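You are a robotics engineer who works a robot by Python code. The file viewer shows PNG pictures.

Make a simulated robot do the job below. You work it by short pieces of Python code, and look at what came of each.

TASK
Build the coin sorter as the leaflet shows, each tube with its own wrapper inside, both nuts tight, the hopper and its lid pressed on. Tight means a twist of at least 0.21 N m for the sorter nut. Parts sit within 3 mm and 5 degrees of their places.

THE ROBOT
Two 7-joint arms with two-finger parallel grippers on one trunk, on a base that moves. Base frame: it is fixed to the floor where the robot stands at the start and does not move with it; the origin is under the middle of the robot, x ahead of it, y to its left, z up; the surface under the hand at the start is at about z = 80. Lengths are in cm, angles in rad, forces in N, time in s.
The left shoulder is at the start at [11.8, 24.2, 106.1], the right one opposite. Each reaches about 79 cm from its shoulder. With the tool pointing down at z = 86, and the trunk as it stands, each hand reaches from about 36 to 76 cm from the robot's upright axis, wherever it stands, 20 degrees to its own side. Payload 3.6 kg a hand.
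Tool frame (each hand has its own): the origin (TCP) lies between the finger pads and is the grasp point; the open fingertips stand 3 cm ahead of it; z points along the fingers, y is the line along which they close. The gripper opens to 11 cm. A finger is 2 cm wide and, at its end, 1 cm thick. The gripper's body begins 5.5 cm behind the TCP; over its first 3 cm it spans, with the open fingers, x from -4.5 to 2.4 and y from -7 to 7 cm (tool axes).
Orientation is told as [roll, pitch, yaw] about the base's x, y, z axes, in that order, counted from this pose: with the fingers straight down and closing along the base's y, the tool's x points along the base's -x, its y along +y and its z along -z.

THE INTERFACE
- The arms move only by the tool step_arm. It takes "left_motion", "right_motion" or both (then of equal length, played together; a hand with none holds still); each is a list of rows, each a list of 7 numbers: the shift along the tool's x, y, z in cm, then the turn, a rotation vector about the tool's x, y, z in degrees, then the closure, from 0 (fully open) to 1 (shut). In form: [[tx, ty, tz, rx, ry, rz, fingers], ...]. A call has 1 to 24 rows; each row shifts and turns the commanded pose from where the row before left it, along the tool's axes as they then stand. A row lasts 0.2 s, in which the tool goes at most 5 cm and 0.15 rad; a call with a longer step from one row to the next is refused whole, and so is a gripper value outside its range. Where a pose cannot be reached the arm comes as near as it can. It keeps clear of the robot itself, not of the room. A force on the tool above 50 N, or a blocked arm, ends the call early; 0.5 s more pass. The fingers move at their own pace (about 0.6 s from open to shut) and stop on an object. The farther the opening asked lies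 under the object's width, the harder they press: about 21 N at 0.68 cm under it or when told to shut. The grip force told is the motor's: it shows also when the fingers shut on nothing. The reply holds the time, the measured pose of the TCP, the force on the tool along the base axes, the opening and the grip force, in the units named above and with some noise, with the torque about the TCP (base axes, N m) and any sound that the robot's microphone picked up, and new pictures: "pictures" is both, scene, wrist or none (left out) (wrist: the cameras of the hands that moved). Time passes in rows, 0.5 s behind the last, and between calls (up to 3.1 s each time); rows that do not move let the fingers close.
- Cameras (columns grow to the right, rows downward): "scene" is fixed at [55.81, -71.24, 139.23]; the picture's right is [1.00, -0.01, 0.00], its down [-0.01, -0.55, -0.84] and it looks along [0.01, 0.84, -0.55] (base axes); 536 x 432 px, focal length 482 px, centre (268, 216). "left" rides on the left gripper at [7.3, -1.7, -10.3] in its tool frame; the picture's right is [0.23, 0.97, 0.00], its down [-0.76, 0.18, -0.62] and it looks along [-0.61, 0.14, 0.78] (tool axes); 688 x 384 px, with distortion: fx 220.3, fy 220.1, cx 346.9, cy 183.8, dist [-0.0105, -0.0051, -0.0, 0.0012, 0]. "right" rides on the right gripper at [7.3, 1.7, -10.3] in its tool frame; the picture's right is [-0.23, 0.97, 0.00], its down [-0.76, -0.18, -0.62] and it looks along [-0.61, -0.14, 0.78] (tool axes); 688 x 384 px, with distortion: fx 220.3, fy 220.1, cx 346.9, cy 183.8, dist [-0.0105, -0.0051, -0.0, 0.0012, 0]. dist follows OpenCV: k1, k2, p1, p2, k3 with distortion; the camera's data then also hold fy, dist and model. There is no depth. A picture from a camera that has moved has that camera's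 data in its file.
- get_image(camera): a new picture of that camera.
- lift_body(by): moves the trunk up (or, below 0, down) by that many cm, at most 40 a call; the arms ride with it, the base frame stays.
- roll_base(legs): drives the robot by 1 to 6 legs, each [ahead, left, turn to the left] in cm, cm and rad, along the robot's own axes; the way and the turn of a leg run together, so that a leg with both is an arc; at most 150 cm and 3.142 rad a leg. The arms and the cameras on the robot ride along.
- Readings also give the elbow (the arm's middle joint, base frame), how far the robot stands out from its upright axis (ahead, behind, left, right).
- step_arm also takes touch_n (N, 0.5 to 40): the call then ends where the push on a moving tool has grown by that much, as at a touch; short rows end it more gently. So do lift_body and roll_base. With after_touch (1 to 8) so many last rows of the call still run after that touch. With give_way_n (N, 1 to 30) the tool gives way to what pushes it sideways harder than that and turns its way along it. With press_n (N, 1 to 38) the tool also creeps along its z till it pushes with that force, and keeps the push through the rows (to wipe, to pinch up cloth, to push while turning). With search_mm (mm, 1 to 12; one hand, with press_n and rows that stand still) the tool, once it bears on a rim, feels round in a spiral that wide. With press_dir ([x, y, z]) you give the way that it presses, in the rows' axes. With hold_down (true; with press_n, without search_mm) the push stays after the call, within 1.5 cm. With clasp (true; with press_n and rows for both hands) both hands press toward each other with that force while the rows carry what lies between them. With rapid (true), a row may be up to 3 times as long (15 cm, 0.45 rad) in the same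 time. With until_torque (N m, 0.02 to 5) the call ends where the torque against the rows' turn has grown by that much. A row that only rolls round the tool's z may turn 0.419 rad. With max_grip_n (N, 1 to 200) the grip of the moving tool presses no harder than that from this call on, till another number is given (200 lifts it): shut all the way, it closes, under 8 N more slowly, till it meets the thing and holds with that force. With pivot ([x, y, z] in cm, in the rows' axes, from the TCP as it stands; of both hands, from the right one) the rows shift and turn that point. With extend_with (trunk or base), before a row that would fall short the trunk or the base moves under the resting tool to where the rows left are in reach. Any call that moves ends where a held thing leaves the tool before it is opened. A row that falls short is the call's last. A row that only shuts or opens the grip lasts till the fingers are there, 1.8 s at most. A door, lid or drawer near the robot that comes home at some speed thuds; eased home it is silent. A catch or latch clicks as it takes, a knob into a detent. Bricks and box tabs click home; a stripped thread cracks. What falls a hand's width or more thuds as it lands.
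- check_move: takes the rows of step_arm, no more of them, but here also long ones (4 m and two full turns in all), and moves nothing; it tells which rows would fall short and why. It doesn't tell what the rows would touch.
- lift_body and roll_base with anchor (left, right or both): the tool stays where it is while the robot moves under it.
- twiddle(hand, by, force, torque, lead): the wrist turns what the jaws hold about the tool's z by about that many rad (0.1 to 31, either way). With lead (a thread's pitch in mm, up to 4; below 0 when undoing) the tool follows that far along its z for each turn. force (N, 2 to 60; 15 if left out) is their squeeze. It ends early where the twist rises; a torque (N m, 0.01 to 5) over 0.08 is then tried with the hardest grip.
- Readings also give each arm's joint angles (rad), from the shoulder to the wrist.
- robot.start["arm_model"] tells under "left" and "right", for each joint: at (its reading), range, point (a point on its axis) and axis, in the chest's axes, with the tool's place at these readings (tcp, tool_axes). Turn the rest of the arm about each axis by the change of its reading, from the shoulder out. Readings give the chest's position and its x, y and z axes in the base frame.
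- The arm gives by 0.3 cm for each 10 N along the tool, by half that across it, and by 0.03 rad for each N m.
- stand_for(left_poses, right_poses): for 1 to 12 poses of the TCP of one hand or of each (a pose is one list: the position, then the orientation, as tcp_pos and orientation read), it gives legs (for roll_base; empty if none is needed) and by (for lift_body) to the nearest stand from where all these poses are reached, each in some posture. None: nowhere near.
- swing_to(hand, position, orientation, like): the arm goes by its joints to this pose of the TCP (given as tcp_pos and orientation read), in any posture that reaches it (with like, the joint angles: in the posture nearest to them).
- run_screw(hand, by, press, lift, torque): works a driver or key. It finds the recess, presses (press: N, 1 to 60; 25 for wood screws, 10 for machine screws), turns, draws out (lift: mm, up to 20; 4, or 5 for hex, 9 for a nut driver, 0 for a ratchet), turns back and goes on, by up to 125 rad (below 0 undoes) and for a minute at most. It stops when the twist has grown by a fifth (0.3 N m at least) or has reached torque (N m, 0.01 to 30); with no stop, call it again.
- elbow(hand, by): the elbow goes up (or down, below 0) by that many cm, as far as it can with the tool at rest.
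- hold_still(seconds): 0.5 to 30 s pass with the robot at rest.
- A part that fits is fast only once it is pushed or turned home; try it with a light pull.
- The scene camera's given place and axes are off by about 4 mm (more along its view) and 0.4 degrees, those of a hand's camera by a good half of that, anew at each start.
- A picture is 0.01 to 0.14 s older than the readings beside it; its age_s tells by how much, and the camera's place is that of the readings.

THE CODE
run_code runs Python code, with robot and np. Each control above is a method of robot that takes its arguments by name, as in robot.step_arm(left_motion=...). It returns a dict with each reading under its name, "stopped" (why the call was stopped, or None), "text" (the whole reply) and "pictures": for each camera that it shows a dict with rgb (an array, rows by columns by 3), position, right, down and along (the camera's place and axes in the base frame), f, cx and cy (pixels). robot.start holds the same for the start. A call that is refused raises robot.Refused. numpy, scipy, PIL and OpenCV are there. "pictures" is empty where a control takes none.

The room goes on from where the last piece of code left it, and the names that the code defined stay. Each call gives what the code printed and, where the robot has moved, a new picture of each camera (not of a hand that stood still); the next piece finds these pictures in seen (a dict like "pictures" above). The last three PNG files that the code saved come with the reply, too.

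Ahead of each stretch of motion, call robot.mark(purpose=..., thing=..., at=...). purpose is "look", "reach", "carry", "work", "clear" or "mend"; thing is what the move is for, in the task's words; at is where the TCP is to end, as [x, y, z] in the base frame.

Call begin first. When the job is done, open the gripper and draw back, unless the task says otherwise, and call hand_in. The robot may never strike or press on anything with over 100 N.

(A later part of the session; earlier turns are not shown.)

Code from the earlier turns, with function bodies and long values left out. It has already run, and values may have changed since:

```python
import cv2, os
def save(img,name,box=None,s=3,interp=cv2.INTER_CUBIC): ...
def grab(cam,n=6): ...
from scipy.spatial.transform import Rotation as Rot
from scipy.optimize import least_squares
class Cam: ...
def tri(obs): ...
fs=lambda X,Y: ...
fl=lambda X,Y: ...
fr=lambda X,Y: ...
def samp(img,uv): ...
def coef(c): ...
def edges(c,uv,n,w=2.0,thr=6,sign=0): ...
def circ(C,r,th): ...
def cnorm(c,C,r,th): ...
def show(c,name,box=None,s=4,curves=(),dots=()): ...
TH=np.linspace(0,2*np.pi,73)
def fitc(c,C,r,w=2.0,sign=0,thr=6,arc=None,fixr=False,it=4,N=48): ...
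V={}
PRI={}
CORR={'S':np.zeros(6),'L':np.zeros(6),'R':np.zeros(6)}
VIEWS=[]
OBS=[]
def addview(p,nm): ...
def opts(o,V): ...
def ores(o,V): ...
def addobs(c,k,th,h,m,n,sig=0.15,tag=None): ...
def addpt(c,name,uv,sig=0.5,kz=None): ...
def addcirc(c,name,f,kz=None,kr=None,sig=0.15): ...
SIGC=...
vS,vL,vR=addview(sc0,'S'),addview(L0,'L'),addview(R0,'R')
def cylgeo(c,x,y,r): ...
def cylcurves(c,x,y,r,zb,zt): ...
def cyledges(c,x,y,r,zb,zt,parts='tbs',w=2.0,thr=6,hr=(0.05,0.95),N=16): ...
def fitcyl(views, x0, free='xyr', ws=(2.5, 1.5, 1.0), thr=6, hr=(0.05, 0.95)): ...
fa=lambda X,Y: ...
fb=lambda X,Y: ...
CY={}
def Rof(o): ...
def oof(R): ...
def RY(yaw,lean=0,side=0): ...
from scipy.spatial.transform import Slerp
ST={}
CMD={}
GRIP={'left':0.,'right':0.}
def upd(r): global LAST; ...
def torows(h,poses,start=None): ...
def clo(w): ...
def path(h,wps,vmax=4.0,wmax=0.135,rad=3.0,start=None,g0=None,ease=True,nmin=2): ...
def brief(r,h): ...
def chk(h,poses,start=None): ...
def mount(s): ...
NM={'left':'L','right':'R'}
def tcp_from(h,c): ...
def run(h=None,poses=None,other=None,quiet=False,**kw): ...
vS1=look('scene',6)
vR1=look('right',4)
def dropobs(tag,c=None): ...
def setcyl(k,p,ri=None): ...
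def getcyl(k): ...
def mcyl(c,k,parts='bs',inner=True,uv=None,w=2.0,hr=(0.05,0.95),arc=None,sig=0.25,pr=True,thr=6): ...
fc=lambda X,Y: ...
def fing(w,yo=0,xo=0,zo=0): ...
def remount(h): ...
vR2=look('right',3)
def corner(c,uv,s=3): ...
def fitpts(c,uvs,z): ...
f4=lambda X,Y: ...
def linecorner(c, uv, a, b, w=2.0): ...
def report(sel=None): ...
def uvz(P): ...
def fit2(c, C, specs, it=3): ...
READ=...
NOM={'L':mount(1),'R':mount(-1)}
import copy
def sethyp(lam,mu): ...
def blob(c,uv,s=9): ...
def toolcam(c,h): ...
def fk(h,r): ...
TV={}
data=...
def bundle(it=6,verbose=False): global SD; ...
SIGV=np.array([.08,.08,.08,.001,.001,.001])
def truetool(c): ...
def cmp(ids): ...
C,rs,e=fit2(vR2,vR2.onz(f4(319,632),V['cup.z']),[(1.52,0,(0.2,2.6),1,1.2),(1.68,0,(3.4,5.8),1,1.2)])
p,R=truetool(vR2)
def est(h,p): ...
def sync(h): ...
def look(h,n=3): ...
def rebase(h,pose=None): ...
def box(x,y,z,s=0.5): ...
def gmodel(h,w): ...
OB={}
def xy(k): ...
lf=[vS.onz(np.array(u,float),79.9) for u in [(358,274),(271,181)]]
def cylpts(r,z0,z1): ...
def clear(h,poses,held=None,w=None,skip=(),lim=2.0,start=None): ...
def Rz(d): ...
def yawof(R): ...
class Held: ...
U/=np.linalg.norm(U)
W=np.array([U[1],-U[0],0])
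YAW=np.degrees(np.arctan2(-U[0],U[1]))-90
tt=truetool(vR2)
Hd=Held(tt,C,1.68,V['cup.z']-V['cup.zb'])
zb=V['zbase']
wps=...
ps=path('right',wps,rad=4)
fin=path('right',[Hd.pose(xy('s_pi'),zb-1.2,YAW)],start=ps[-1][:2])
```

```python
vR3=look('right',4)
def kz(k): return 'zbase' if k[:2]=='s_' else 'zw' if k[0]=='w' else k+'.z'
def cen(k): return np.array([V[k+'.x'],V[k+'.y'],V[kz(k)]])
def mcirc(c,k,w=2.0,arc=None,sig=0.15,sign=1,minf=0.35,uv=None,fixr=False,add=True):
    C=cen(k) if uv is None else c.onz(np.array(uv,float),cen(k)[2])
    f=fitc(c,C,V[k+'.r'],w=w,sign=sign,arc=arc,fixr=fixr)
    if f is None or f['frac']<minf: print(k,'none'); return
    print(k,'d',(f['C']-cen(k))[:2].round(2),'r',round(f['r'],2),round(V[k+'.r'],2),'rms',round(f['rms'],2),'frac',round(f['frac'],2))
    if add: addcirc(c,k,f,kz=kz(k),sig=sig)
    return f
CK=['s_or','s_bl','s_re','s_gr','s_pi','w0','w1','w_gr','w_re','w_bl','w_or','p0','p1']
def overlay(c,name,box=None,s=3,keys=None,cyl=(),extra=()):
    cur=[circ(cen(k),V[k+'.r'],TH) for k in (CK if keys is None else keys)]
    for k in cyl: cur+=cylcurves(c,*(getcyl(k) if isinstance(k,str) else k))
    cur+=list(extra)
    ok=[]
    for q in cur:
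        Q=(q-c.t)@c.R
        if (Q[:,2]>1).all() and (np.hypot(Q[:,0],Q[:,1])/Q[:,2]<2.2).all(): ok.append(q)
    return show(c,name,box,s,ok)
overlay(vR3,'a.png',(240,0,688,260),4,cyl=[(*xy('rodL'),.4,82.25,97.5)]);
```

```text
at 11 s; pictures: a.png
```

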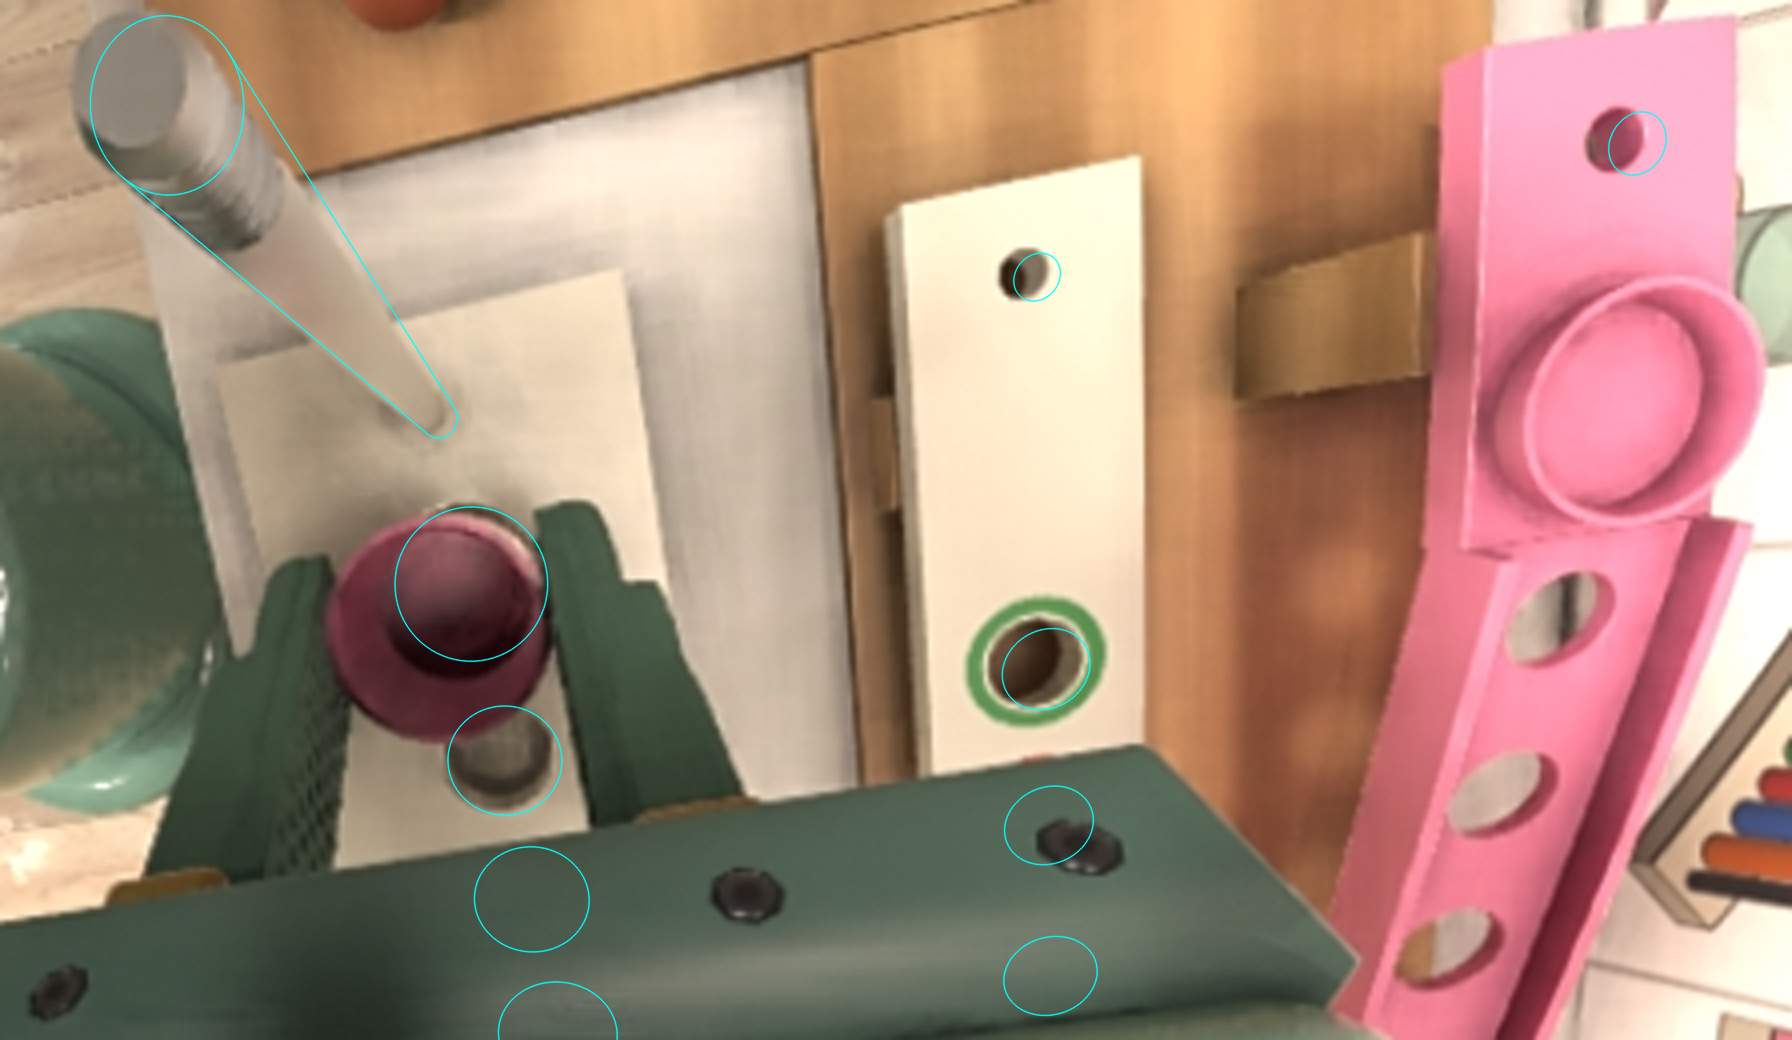

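```python
f3=lambda X,Y:np.array([240+X/4-.5,Y/4-.5])
mcirc(vR3,'w1',uv=f3(1024,273),w=1.5); mcirc(vR3,'p1',uv=f3(1615,139),w=1.5); mcirc(vR3,'w_gr',uv=f3(1034,663),w=1.0,sig=.3)
def arcimg(c,k,a0,a1):
    # arc of a circle given by picture angles (deg, 0 right, 90 down)
    C=cen(k) if isinstance(k,str) else k; u=c.proj(C); o=[]
    for a in (a1,a0):
        d=c.onz(u+8*np.array([np.cos(np.radians(a)),np.sin(np.radians(a))]),C[2])-C; o.append(np.arctan2(d[1],d[0]))
    if o[1]<o[0]: o[1]+=2*np.pi
    return tuple(o)
mcirc(vR3,'s_gr',uv=f3(503,754),w=1.5,arc=arcimg(vR3,'s_gr',-35,195))
addpt(vR3,'m3',f3(808,56),0.6,'zmat')
V['rodL.x'],V['rodL.y']=xy('rodS')+22.92*U[:2]
p,E,q=fitcyl([(vR3,'s')],[V['rodL.x']-.12,V['rodL.y']+.1,.4,82.3,96],'xyr',ws=(3,2,1.5),hr=(0.05,0.95)); print(p,q)
for _,(th,h,m,n) in E: addobs(vR3,('rodL.x','rodL.y','rodL.r','rodL.zb','rodL.z'),th,h,m,n,.4,'rodL')
V['rodL.r']=.4; PRI['rodL.r']=(.4,.01); mcyl(vS1,'rodL','s',inner=False,w=1.5)
bundle(10,True); cmp(READ); report([vR3]); print(V['zbase'],V['zmat'],V['zw'],getcyl('cup'),uvz([*xy('rodL'),0]))
overlay(vR3,'a.png',(240,0,688,260),4,cyl=[(*xy('rodL'),.4,V['zbase'],97.4)]);
```

```text
w1 d [-0.27  0.01] r 0.46 0.43 rms 0.1 frac 1.0
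p1 d [-0.38 -0.04] r 0.47 0.47 rms 0.1 frac 1.0
w_gr d [-0.27  0.09] r 0.95 0.89 rms 0.13 frac 1.0
s_gr d [-0.17  0.01] r 1.28 1.34 rms 0.22 frac 0.79
[40.329 15.231  0.379 82.3   96.   ] (0.15, 0.93)
rodL S 3 out [40.4  15.23  0.4 ] (0.14, 0.97)
S [ 0.379  0.035 -0.341] [ 0.07   0.201 -0.161] sd [0.1   0.095 0.144] [0.049 0.064 0.068]
L [-0.004 -0.01   0.429] [-0.078 -0.177 -0.102] sd [0.026 0.045 0.083] [0.077 0.077 0.068]
R [-0.153  0.162  0.226] [-0.068 -0.067 -0.143] sd [0.02  0.043 0.073] [0.065 0.06  0.064]
chi2 483.7 n 174
L 1 seen [ 46.08  26.06 107.47] read-seen [ 0.17 -0.    0.03] cam-seen [-0.07  0.02  0.06] rot read [ 0.05 -0.01  0.03] rot cam [ 0.02  0.01 -0.01]
R 2 seen [ 46.38  -5.84 108.27] read-seen [ 0.03 -0.   -0.02] cam-seen [ 0.03 -0.09 -0.03] rot read [0.08 0.07 0.04] rot cam [ 0.03 -0.01 -0.  ]
R 4 seen [ 57.65 -27.95  91.86] read-seen [0.04 0.   0.01] cam-seen [-0.05  0.07  0.07] rot read [-0.07  0.05 -0.14] rot cam [ 0.02 -0.01 -0.  ]
R 5 seen [ 54.67 -28.05  85.01] read-seen [0.11 0.05 0.02] cam-seen [ 0.07 -0.08 -0.02] rot read [-0.08 -0.01  0.07] rot cam [ 0.03 -0.01 -0.04]
R 8 seen [42.19 11.1  90.24] read-seen [-0.09  0.03 -0.03] cam-seen [-0.2   0.01 -0.13] rot read [0.02 0.02 0.11] rot cam [-0.02  0.05  0.  ]
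R 8 [ 0.109  0.066 -0.067] {'w1': 0.08, 'p1': 0.05, 'w_gr': 0.51, 's_gr': 0.08, 'm3': 0.06, 'rodL': 0.11}
82.23073644900941 80.22753088650275 82.46503918644721 [ 54.953 -27.467   1.614  79.825  84.301] [22.999 -0.041  0.   ]
at 11 s; pictures: a.png
```

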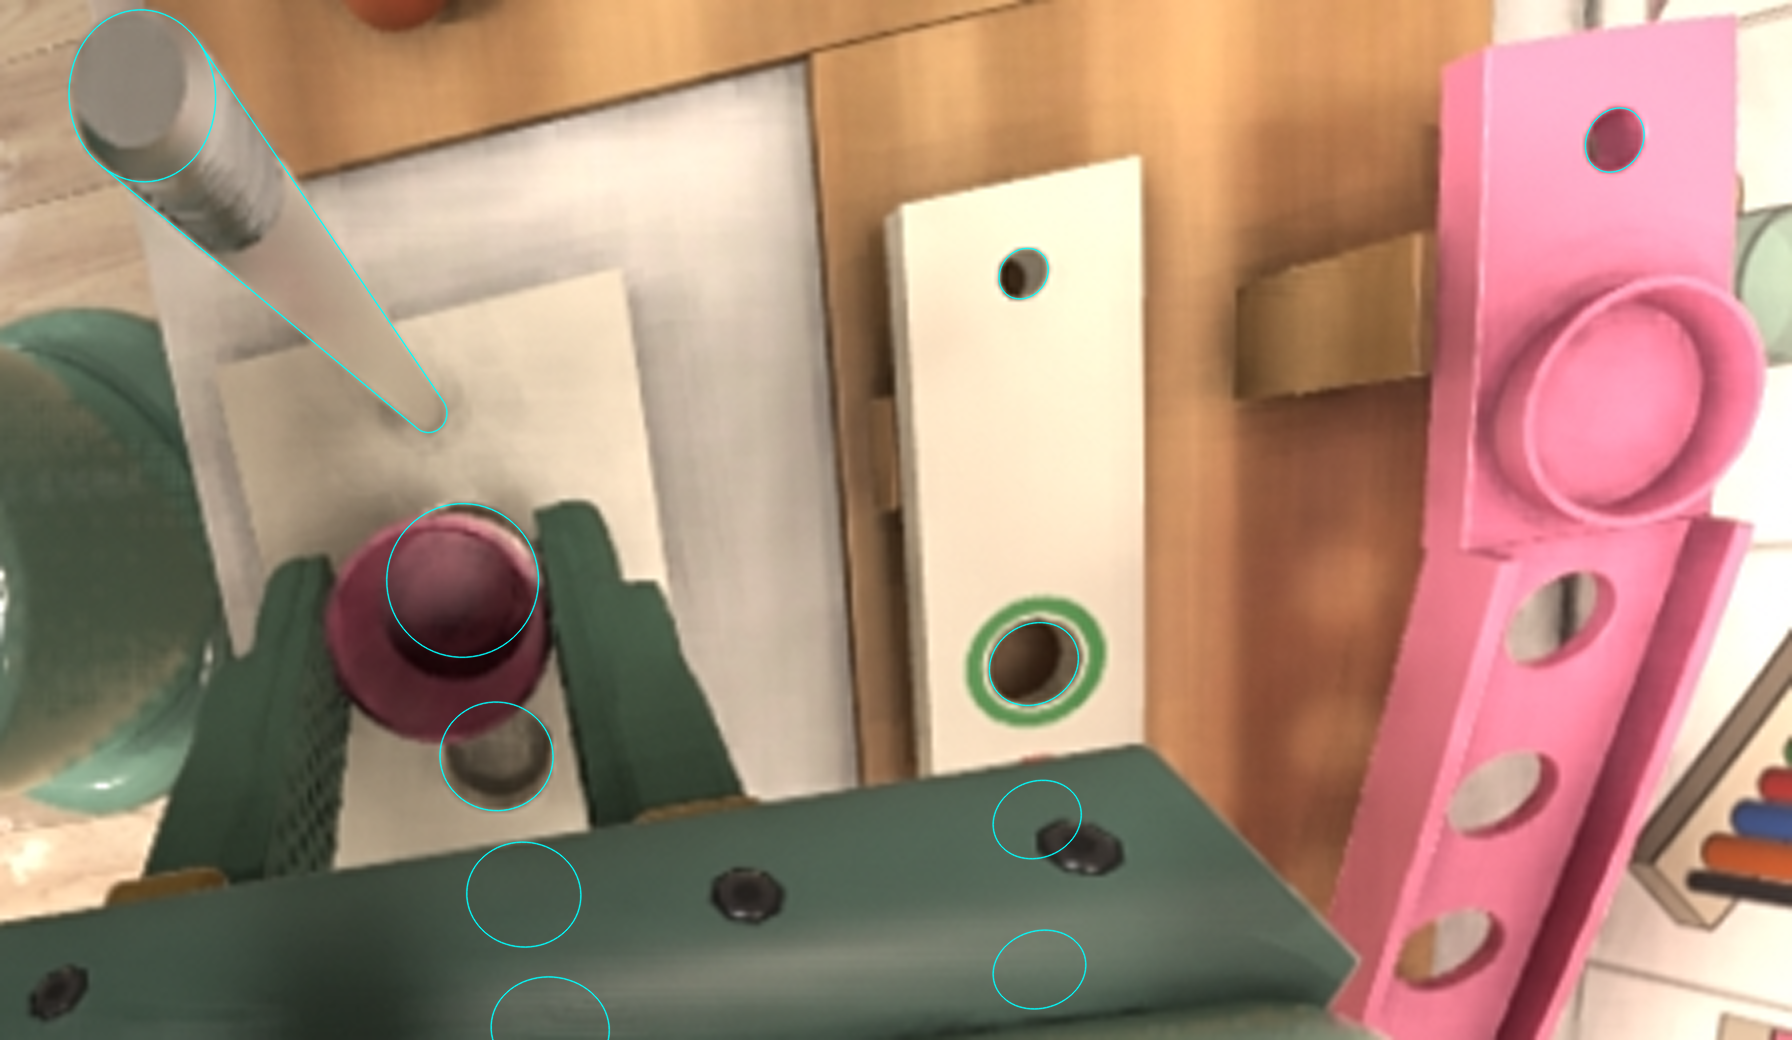

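```python
def toolfit(c,Hd):
    p,R=truetool(c); return p+R@Hd.top,R@Hd.R[2]
top,up=toolfit(vR3,Hd); print(top,up)
C2,rs,e=fit2(vR3,top,[(1.52,0,arcimg(vR3,top,-110,-10),1,1.2),(1.68,0,arcimg(vR3,top,60,110),1,1.2)]); print(C2,rs,e)
g=fitc(vR3,top-[0,0,4.25],1.5,w=2,sign=1,arc=arcimg(vR3,top-[0,0,4.25],20,200),fixr=True); print(g['C'],g['frac'],g['rms'])
# redo the in-hand place with the newer calibration
C,rs,e=fit2(vR2,vR2.onz(f4(319,632),V['cup.z']),[(1.52,0,(0.2,2.6),1,1.2),(1.68,0,(3.4,5.8),1,1.2)]); Hd=Held(truetool(vR2),C,1.68,V['cup.z']-V['cup.zb']); print(Hd.top,toolfit(vR3,Hd)[0],xy('s_pi'))
rebase('right',truetool(vR3)); zb=V['zbase']
ps=path('right',[Hd.pose(xy('s_pi'),zb+0.4,YAW)],vmax=0.8)
r=run('right',ps,touch_n=4)
vR4=look('right',3); overlay(vR4,'a.png',(240,0,688,260),4,cyl=[(*xy('rodL'),.4,V['zbase'],97.4)]);
```

```text
[41.903 11.723 89.492] [-0. -0.  1.]
[41.918 11.738 89.492] [1.523 1.724] 0.1552201293987362
[41.903 11.709 85.242] 0.7916666666666666 0.12730295638860908
[ 0.32  -0.013  0.927] [41.905 11.723 89.531] [41.797 11.891]
right t 12.6 pos [41.97 11.28 87.72] err [-0.1   0.01 -0.1 ] rot err [0.07 0.08 0.18] F [0.5, -1.0, -0.2] M [0.0, -0.03, -0.01] w 3.31 g 11.8
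at 13 s; pictures: scene, right, a.png
```

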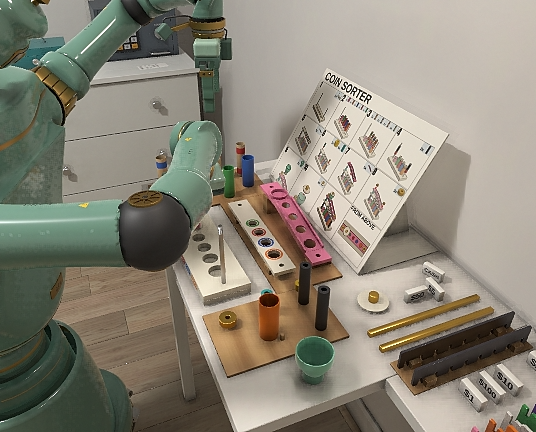

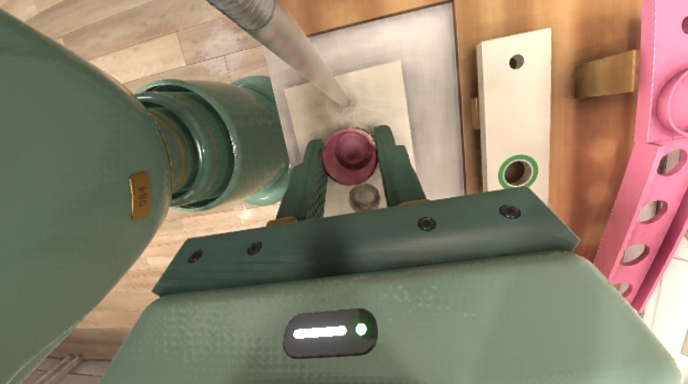

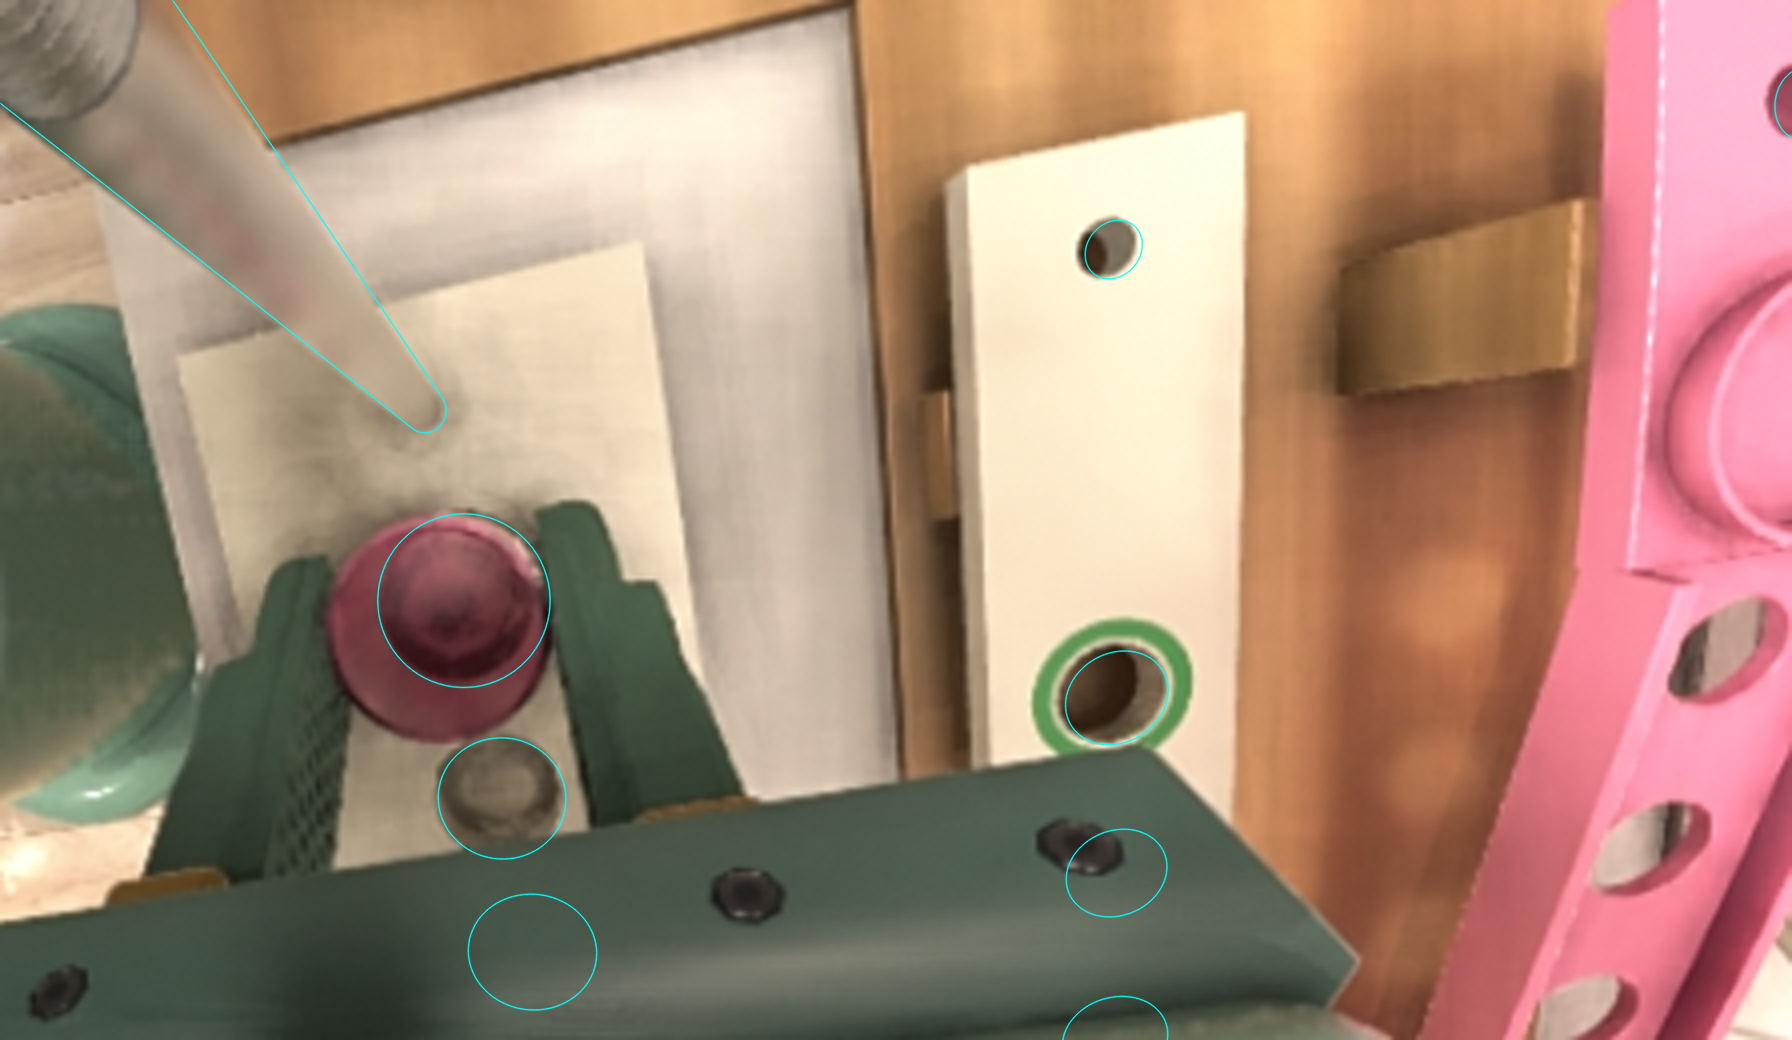

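```python
HN={'L':'left','R':'right'}
def gmask(c,w,held=None):
    t=TV[c.nm]; m=np.zeros((384,688),np.uint8)
    poly={'R':[(175,238),(186,234),(528,183),(552,180),(583,240),(688,360),(688,384),(95,384),(150,290)],'L':[(100,232),(135,198),(170,188),(512,238),(562,305),(610,384),(0,384),(0,355),(115,258)]}[c.nm]
    cv2.fillPoly(m,[np.int32(poly)],1)
    sets=[]
    for q in (-1,1): sets+=[box((-1,1),(q*w/2,q*(w/2+1)),(1,3),5),box((-1,1),(q*w/2,q*(w/2+1.6)),(-2,1.2),5),box((-1.3,1.3),(q*w/2,q*(w/2+2.1)),(-5.5,-2),5)]
    if held is not None: sets.append(held)
    for P in sets: cv2.fillConvexPoly(m,cv2.convexHull(np.int32(np.round(t.proj(P)))),1)
    return cv2.dilate(m,np.ones((5,5),np.uint8))
def visible(c,P,own=()):
    Q=(P-c.t)@c.R; ok=(Q[:,2]>1)&(np.hypot(Q[:,0],Q[:,1])/np.maximum(Q[:,2],1e-3)<2.0)
    uv=np.round(c.proj(P)).astype(int); h,w=c.rgb.shape[:2]
    ok&=(uv[:,0]>3)&(uv[:,0]<w-4)&(uv[:,1]>3)&(uv[:,1]<h-4)
    if getattr(c,'mask',None) is not None: ok&=c.mask[np.clip(uv[:,1],0,h-1),np.clip(uv[:,0],0,w-1)]==0
    D=c.t-P
    for k,(x,y,r,zt) in OB.items():
        if k in own: continue
        smax=np.clip((zt+.15-P[:,2])/D[:,2],0,1); a=np.array([x,y])-P[:,:2]
        s=np.clip((a*D[:,:2]).sum(1)/(D[:,:2]**2).sum(1),0,smax)
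        ok&=~((np.linalg.norm(a-s[:,None]*D[:,:2],axis=1)<r+.2)&(smax>0))
    return ok
STATIC=list(CK); SCYL={'rodS':'s','rodL':'s','t_gr':'ibs','t_bl':'ibs','t_or':'ibs','blk1':'ibs','blk2':'ibs','teal':'ibs','nutR':'it'}
def gather(c,w,circs,cyls):
    E=[]; th0=np.linspace(0,2*np.pi,32,endpoint=False)
    def add(tag,k,th,h,m,n,own,sig):
        o=dict(k=k,th=th,h=h+0*th); ok=visible(c,opts(o,V),own)
        if ok.sum()>=4: E.append((tag,k,th[ok],(h+0*th)[ok],m[ok],n[ok],sig))
    def vis0(C): return visible(c,circ(C,1.0,th0),own=list(OB)).any()
    for k in circs:
        if not vis0(cen(k)): continue
        uv,n=cnorm(c,cen(k),V[k+'.r'],th0); m,ok,b=edges(c,uv,n,w,6,1)
        add(k,(k+'.x',k+'.y',k+'.r',kz(k),kz(k)),th0[ok],0,m[ok],n[ok],(k,),.35 if k[:2]=='w_' else .18)
    for k,parts in cyls.items():
        p=getcyl(k)
        if not any(vis0([p[0],p[1],z]) for z in np.linspace(p[3],p[4],4)): continue
        if 'i' in parts:
            uv,n=cnorm(c,[p[0],p[1],p[4]],V[k+'.ri'],th0); m,ok,b=edges(c,np.nan_to_num(uv),np.nan_to_num(n),w,6,1)
            add(k,(k+'.x',k+'.y',k+'.ri',k+'.z',k+'.z'),th0[ok],0,m[ok],n[ok],(k,),.2)
        for th,h,m,n in cyledges(c,*p,parts=parts,w=w): add(k,(k+'.x',k+'.y',k+'.r',k+'.zb',k+'.z'),th,h,m,n,(k,),.4)
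    return E
def localize(c,held=None,circs=None,cyls=None,add=True,w0=3.5,wd=None,pr=True):
    circs=STATIC if circs is None else circs; cyls=SCYL if cyls is None else cyls
    c.mask=gmask(c,LAST[HN[c.nm]+'_gripper_width'] if wd is None else wd,held)
    for w,sc in ((w0,1.0),(2.0,.5),(1.3,.3),(1.0,.3)):
        E=gather(c,w,circs,cyls); Ps=[opts(dict(k=e[1],th=e[2],h=e[3]),V) for e in E]
        if not E: print('no features'); return truetool(c)
        P=np.vstack(Ps); m=np.vstack([e[4] for e in E]); n=np.vstack([e[5] for e in E]); ww=np.concatenate([np.full(len(e[2]),1/(e[6]*np.sqrt(max(len(e[2])/6,1)))) for e in E])
        def f(d):
            c.set(CORR[c.nm]+d); e=((c.proj(P)-m)*n).sum(1)
            return np.r_[np.sign(e)*sc*np.sqrt(np.log1p((e/sc)**2))*ww,d/SIGV]
        s=least_squares(f,c.d,x_scale=SIGV); c.d=s.x; c.set(CORR[c.nm]+c.d)
    e=((c.proj(P)-m)*n).sum(1); tags=np.concatenate([[x[0]]*len(x[2]) for x in E])
    sd=np.sqrt(np.diag(np.linalg.inv(s.jac.T@s.jac)))
    if pr: print('loc',c.nm,c.id,'d',c.d[:3].round(2),'sd',sd[:3].round(3),{str(t):(int((tags==t).sum()),round(float(np.median(np.abs(e[tags==t]))),2)) for t in dict.fromkeys(tags)})
    if add:
        for tag,k,th,h,m,n,sig in E: addobs(c,k,th,h,m,n,sig,tag)
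    return truetool(c)
tt=localize(vR4,Hd.pts); bundle(3); cmp([vR3.id,vR4.id]); print(CMD['right'][0])
top,up=toolfit(vR4,Hd); print(top,top[2]-Hd.H,up,xy('s_pi'),V['zbase'])
```

```text
loc R 9 d [ 0.09  0.06 -0.04] sd [0.014 0.013 0.014] {'s_gr': (14, 0.23), 'w1': (32, 0.15), 'w_gr': (17, 0.47), 'p1': (9, 0.06), 'rodL': (29, 0.16)}
R 8 seen [42.16 11.11 90.22] read-seen [-0.06  0.02 -0.01] cam-seen [-0.17  0.   -0.12] rot read [0.   0.02 0.12] rot cam [-0.04  0.05  0.01]
R 9 seen [42.05 11.26 87.75] read-seen [-0.03  0.06  0.07] cam-seen [-0.15 -0.04 -0.19] rot read [-0.01 -0.07  0.08] rot cam [ 0.02  0.03 -0.04]
[42.078 11.271 87.813]
[41.767 11.875 87.047] 82.57121848853815 [ 0.001 -0.001  1.   ] [41.774 11.904] 82.22691652946004
at 13 s; pictures: none, as the robot has not moved
```

```python
rebase('right',truetool(vR4)); zb=V['zbase']
def down(h,Hd,xy_,zs,yaw,**kw):
    return run(h,[(*Hd.pose(xy_,z,yaw),GRIP[h]) for z in zs],**kw)
def bottom(h,Hd): return (ST[h][0]+ST[h][1]@Hd.top)[2]-Hd.H
r=down('right',Hd,xy('s_pi'),zb+np.array([.15,0,-.15,-.35,-.6,-.8,-.95,-1.07,-1.18,-1.28,-1.38]),YAW,touch_n=3)
print(bottom('right',Hd)-zb); print(r['text'][:900])
```

```text
right t 15.2 pos [41.97 11.42 86.23] err [0. 0. 0.] rot err [0. 0. 0.] F [-0.9, 0.1, 1.7] M [0.0, 0.01, 0.01] w 3.31 g 12.3 STOP stopped in row 11 (right hand): the force on the tool changed by as much as was asked; the commanded pose now lies on the row's line, as far along as the tool got
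-1.176094875835446
clock: 15.2
left_tcp_pos: [46.24, 26.07, 107.51]
left_orientation: [0.001, 0.0, 0.001]
left_wrist_force: [-0.1, -0.5, -0.9]
left_moment: [-0.01, -0.03, 0.0]
left_gripper_width: 11.01
left_grip_force: 0.1
left_joint angles: [2.615, 0.929, -1.85, 1.894, 2.869, -2.187, 1.721]
left_elbow: [27.37, 47.4, 119.78]
right_tcp_pos: [42.06, 11.45, 86.23]
right_orientation: [-0.003, 0.436, -1.172]
right_wrist_force: [-0.9, 0.1, 1.7]
right_moment: [0.0, 0.01, 0.01]
right_gripper_width: 3.31
right_grip_force: 12.3
right_joint angles: [1.873, 0.112, -1.669, 1.719, -1.738, 1.258, -0.764]
right_elbow: [43.58, -24.52, 106.21]
right joints allow a turn about the tool's z of: [4.363, -2.094]
trunk travel left (down, up): [-17.8, 58.5]
robot x, y, heading: [-0.06, 0.18, -0.001]
stands out: [51.5, 27.0, 54.6, 30.9]
chest position: [10.08, -0.01, 106.4]
chest axes: [[0.9605, 0.0, -0.2784], [0.0, 1.0, -0.0001],
at 15 s; pictures: scene, right
```

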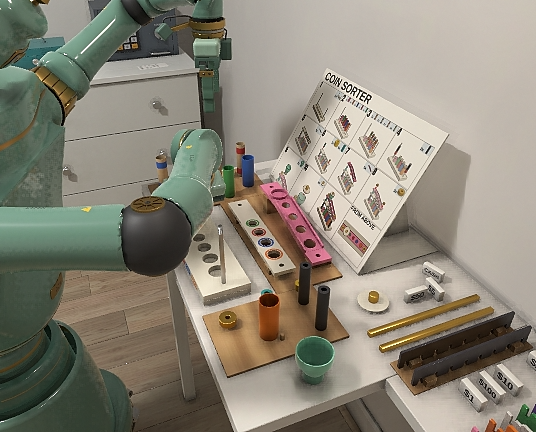

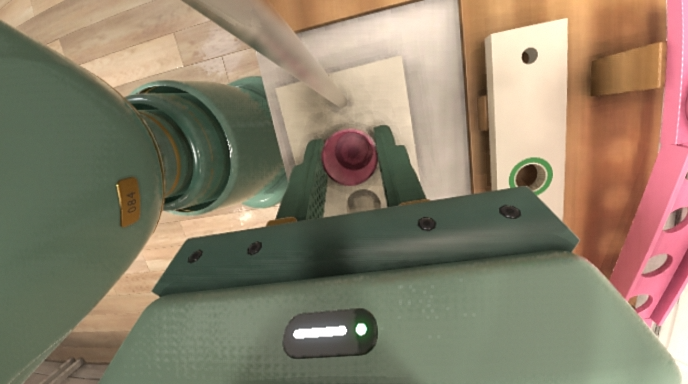

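```python
OB['t_pi']=(*xy('s_pi'),1.68,85.55); STATIC.remove('s_pi')
def refresh():
    for k in list(OB):
        if k in SCYL and k[:3]!='rod': OB[k]=(*xy(k),V[k+'.r'],V[k+'.z'])
refresh()
p,R=CMD['right']; Rv=RY(YAW)
def P3(xy_,z): return np.array([xy_[0],xy_[1],z],float)
g=clo(4.7); tgt=P3(xy('t_or'),V['t_or.z']+1.0)
ps=[(p,R,g)]+path('right',[(p+[0,0,4.5],R),(P3(xy('rodS'),100)+7*U,RY(YAW,12)),(P3(xy('rodS'),100)-5*U,Rv),(tgt+[0,0,4.5],Rv)],g0=g,rad=4)
clear('right',ps,w=4.7); chk('right',ps); print(len(ps))
robot.mark(purpose='clear',thing='pink tube',at=(p+[0,0,4.5]).tolist())
```

```text
clearance {'t_pi/fing': 0.65, 'zmin/fing': 83.08, 'zmin/body': 90.18, 'rodL/cam': 1.09, 'zmin/cam': 97.81}
every row is in reach
14
at 15 s; pictures: scene
```

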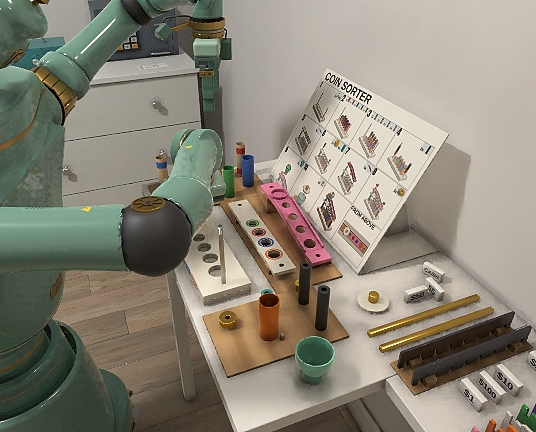

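```python
def release(h,thing,w,up,vmax=2.5):
    p,R=CMD[h]; g=clo(w); q=p+np.array(up if np.ndim(up) else [0,0,up],float)
    robot.mark(purpose='clear',thing=thing,at=q.tolist())
    return run(h,[(p,R,g)]+path(h,[(q,R)],g0=g,vmax=vmax),quiet=True)
release('right','pink tube',4.7,3.5)
p,R=CMD['right']
ps=path('right',[(P3(xy('rodS'),99.6)+7*U,RY(YAW,12)),(P3(xy('rodS'),99.6)-5*U,Rv),(tgt+[0,0,4.5],Rv)],rad=4)
clear('right',ps,w=4.7)
robot.mark(purpose='reach',thing='orange tube',at=tgt.tolist())
r=run('right',ps)
c=vR5=look('right'); tt=localize(c,cyls={k:v for k,v in SCYL.items() if k!='t_or'})
overlay(c,'a.png',(150,0,688,260),3,cyl=SCYL);
```

```text
clearance {'t_pi/fing': 1.45, 'zmin/fing': 86.81, 'zmin/body': 93.94, 'zmin/cam': 101.53}
right t 19.6 pos [ 57.49 -16.59  93.53] err [ 0.16 -0.08  0.11] rot err [ 0.02 -0.11  0.18] F [0.1, -0.6, -0.4] M [0.0, -0.01, 0.01] w 4.73 g 0.1  
code26:14: RuntimeWarning: invalid value encountered in cast
  uv=np.round(c.proj(P)).astype(int); h,w=c.rgb.shape[:2]
loc R 10 d [-0.02 -0.1  -0.08] sd [0.019 0.018 0.018] {'blk1': (60, 0.29), 'blk2': (80, 0.26), 'teal': (72, 0.44), 'nutR': (47, 0.46)}
at 20 s; pictures: scene, right, a.png
```

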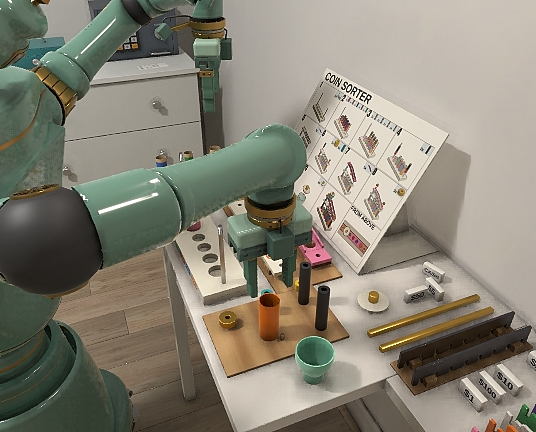

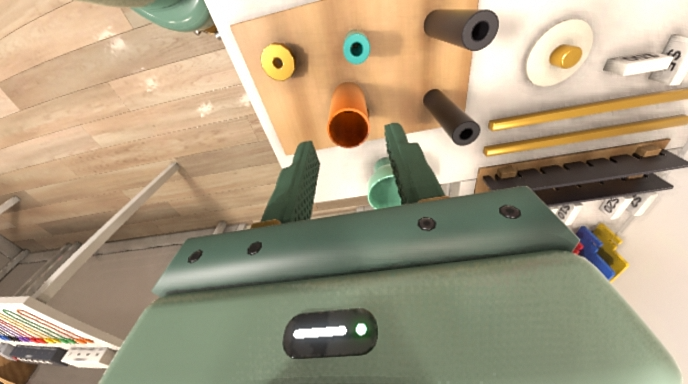

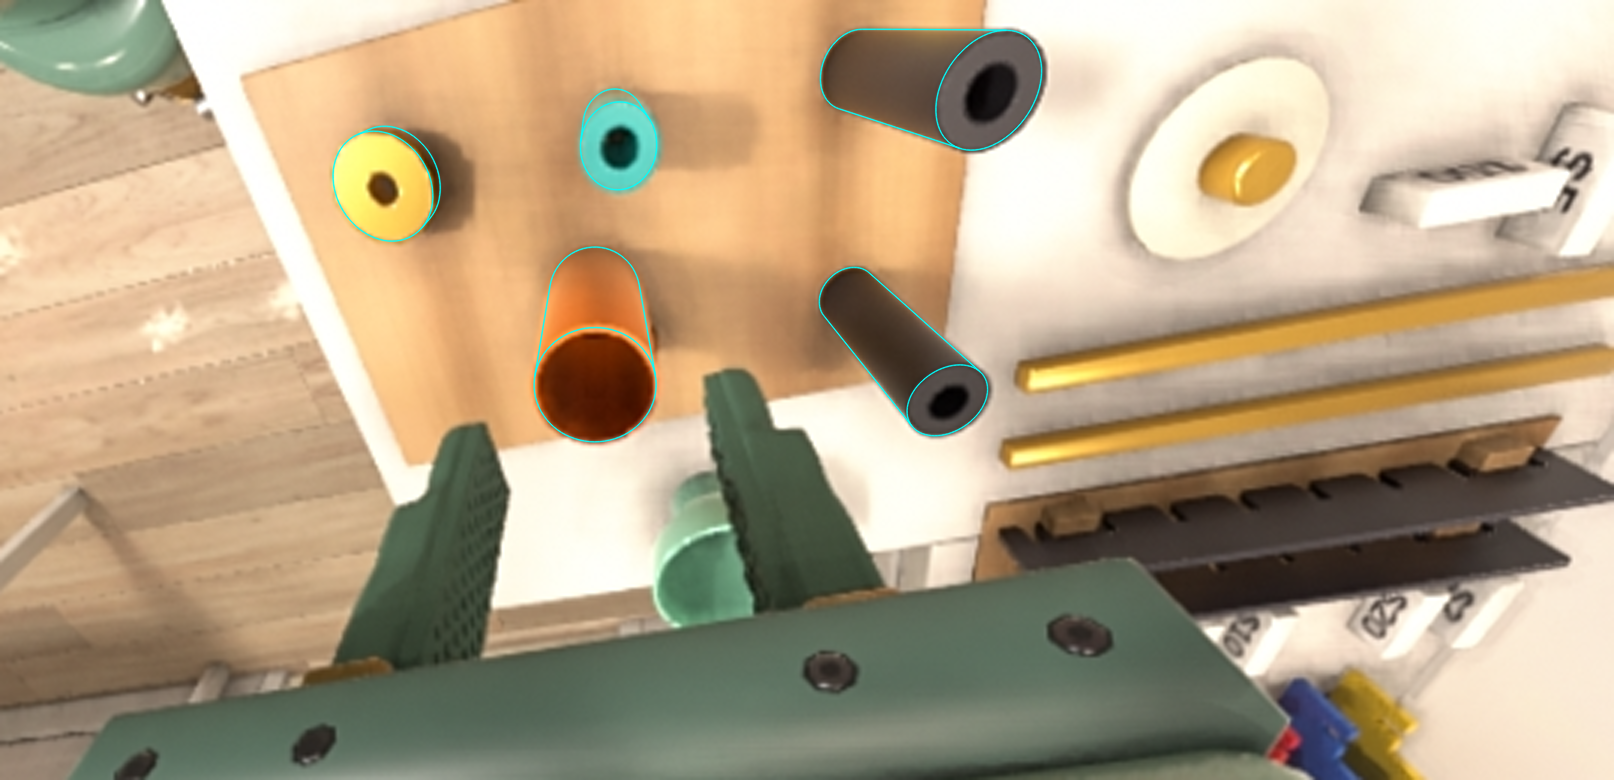

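```python
import warnings; warnings.filterwarnings('ignore')
mcyl(c,'t_or',w=1.2); bundle(4,True); refresh(); print(getcyl('t_or'),V['zbase'])
def grasp(h,tgt,R,thing,force=12,via=None,vmax=1.8):
    p,_=CMD[h]; mid=tgt+[0,0,max(min(p[2]-tgt[2]-1.0,3.5),0.3)]
    ps=path(h,[(mid,R),(tgt,R)],vmax=vmax,rad=1.0)+[(tgt,R,GRIP[h]),(tgt,R,1.0)]
    robot.mark(purpose='reach',thing=thing,at=tgt.tolist())
    return run(h,ps,max_grip_n=force)
rebase('right',truetool(c)); tgt=P3(xy('t_or'),V['t_or.z']+0.7)
r=grasp('right',tgt,Rv,'orange tube')
c=vR6=look('right'); tt=localize(c,held=np.array([0,0,.7])+cylpts(1.6,0,7.5),cyls={k:v for k,v in SCYL.items() if k!='t_or'}); print(tt[0],CMD['right'][0])
overlay(c,'a.png',(230,0,560,230),5,cyl=SCYL);
```

```text
t_or R 10 in [ 57.35 -16.61] 1.52 0.24 0.9 out [ 57.38 -16.42   1.56] (0.32, 0.7)
S [ 0.411 -0.014 -0.409] [ 0.055  0.175 -0.166] sd [0.096 0.092 0.134] [0.048 0.061 0.065]
L [0.001 0.001 0.398] [-0.074 -0.185 -0.128] sd [0.026 0.044 0.081] [0.075 0.075 0.066]
R [-0.148  0.186  0.179] [-0.031 -0.085 -0.167] sd [0.019 0.041 0.068] [0.051 0.053 0.058]
chi2 597.8 n 198
[ 57.352 -16.529   1.573  80.472  87.967] 82.2558811539025
right t 22.2 pos [ 57.24 -16.65  88.8 ] err [-0.11 -0.12  0.13] rot err [-0.11  0.12  0.03] F [-0.2, -0.1, 1.2] M [-0.02, 0.03, 0.02] w 3.16 g 12.2  
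loc R 11 d [ 0.01 -0.04 -0.03] sd [0.014 0.012 0.01 ] {'blk1': (62, 0.2), 'blk2': (80, 0.21), 'teal': (80, 0.32), 'nutR': (46, 0.47)}
[ 57.25  -16.6    88.798] [ 57.352 -16.529  88.667]
at 22 s; pictures: scene, right, a.png
```

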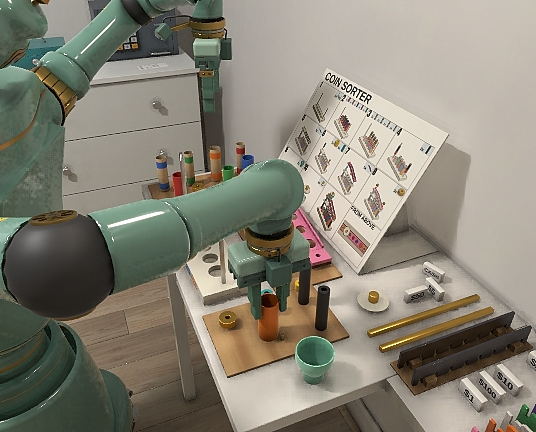

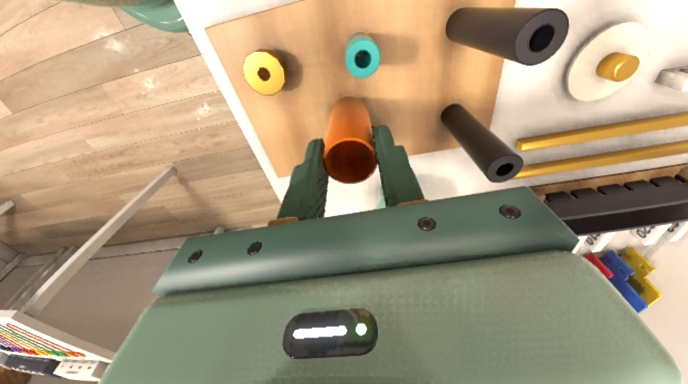

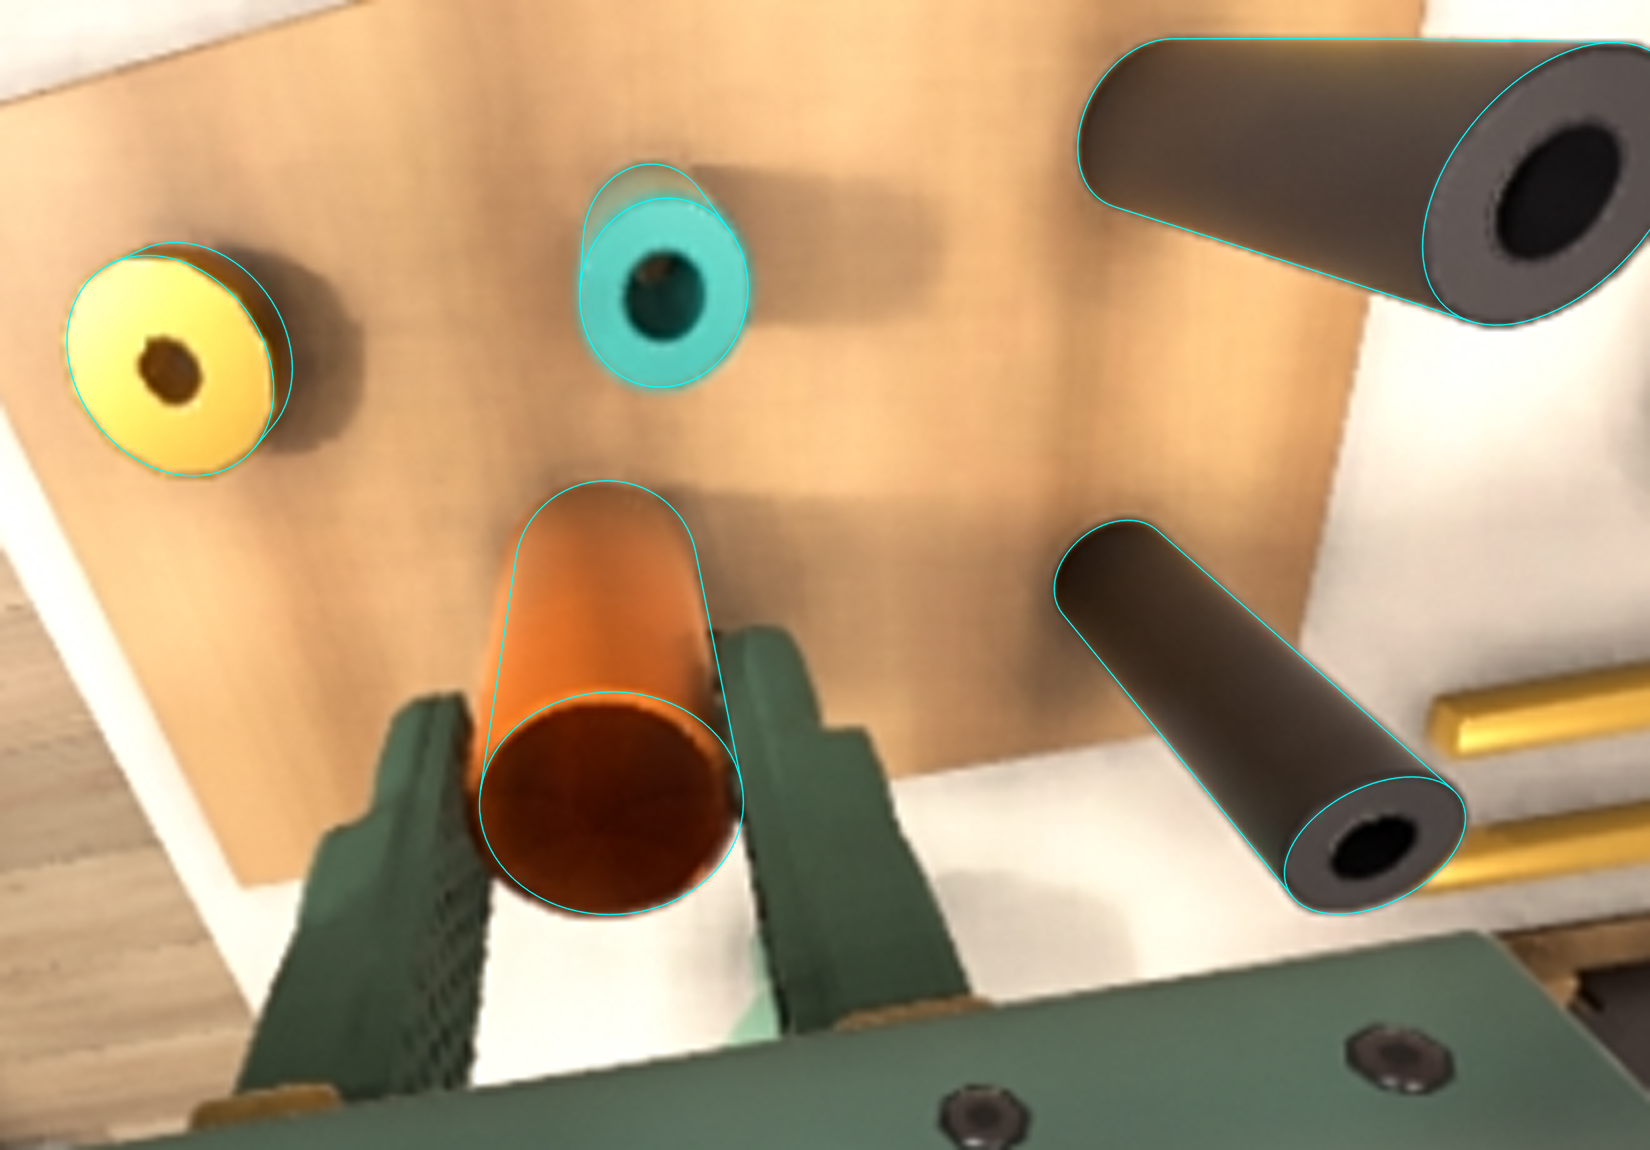

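```python
def UV(u,v): return xy('rodS')+u*U[:2]+v*W[:2]
def objcam(c,Hd,d=np.zeros(5)):
    # hand camera in the held part's frame (origin: top centre, z up)
    t=TV[c.nm]; o=copy.copy(c); Ro=Hd.R.T@Rot.from_rotvec(Hd.R@np.array([d[3],d[4],0])).as_matrix()
    o.R=Ro.T@t.R; o.t=Ro.T@(t.t-Hd.top-d[:3]); return o,Ro
def fitheld(c,Hd,ri,parts='bs',inner=True,sg=(.2,.03,.06,.003,.012),ws=(3,2,1.2,1.0),arc=None,hr=(0.02,0.6),name=None,rsig=.03,sign=1):
    coef(c); d=np.zeros(7); sg=np.r_[sg,rsig,rsig]; d0=np.zeros(7); d0[1]=-Hd.top[1]*(abs(Hd.top[1])<.5); d[1]=d0[1]
    th0=np.linspace(0,2*np.pi,40,endpoint=False) if arc is None else np.linspace(*arc,30)
    for w in ws:
        o,_=objcam(c,Hd,d); E=[]
        if inner:
            uv,n=cnorm(o,[0,0,0],ri+d[6],th0); m,ok,b=edges(o,uv,n,w,5,sign); E.append((6,ri,th0[ok],1+0*th0[ok],m[ok],n[ok]))
        for th,h,m,n in cyledges(o,0,0,Hd.r+d[5],-Hd.H,0,parts=parts,w=w,hr=hr): E.append((5,Hd.r,th,h,m,n))
        def f(d):
            o,_=objcam(c,Hd,d); out=[]
            for j,r,th,h,m,n in E:
                e=((o.proj(np.stack([(r+d[j])*np.cos(th),(r+d[j])*np.sin(th),(h-1)*Hd.H],-1))-m)*n).sum(1)
                out.append(np.sign(e)*.4*np.sqrt(np.log1p((e/.4)**2))/(.25*np.sqrt(max(len(e)/5,1))))
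            return np.r_[np.concatenate(out),(d-d0)/sg]
        d=least_squares(f,d,x_scale=sg).x
    o,Ro=objcam(c,Hd,d); N=copy.copy(Hd); N.top=Hd.top+d[:3]; N.R=Ro.T; N.pts=N.top+cylpts(N.r,-N.H,0)@N.R
    print('held top',N.top.round(3),'bottom',(N.top-N.H*N.R[2]).round(3),'tilt',np.degrees(d[3:5]).round(2),'r',round(Hd.r+d[5],3),round(ri+d[6],3),[len(e[2]) for e in E])
    if name:
        u=o.proj([0,0,-Hd.H/3]); show(o,name,(u[0]-50,u[1]-55,u[0]+50,u[1]+45),8,cylcurves(o,0,0,Hd.r+d[5],-Hd.H,0)+[circ([0,0,0],ri+d[6],TH)])
    return N
tt=truetool(vR6); rebase('right',tt)
Hd=Held(tt,[*xy('t_or'),V['t_or.z']],1.59,V['t_or.z']-V['zmat']); print(Hd.top,Hd.H)
Hd=fitheld(vR6,Hd,1.46,parts='',name='a.png')
SCYL.pop('t_or'); OB.pop('t_or'); zb=V['zbase']; c0=(tt[0]+tt[1]@Hd.top)[:2]
wps=[Hd.pose(c0,87,YAW),Hd.pose(UV(-3,3.6),90.6,YAW),Hd.pose(UV(3.7,3.6),90.3,YAW),Hd.pose(xy('s_or'),zb+4,YAW),Hd.pose(xy('s_or'),zb+1.2,YAW)]
ps=path('right',wps,rad=3,vmax=3.5); fin=path('right',[Hd.pose(xy('s_or'),zb-1.2,YAW)],start=ps[-1][:2]); print(len(ps))
clear('right',ps+fin,Hd.pts,3.2); chk('right',ps)
```

```text
[0.027 0.124 0.831] 7.709417350431593
held top [-0.026 -0.007  0.788] bottom [-0.062  0.012  8.497] tilt [ 0.   -0.37] r 1.59 1.524 [32]
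11
clearance {'zmin/fing': 86.13, 'zmin/body': 94.62, 'zmin/cam': 98.92, 'rodS/fing': 1.22, 'rodS/held': 1.57, 'rodS/body': 0.92}
every row is in reach
at 22 s; pictures: scene, a.png
```

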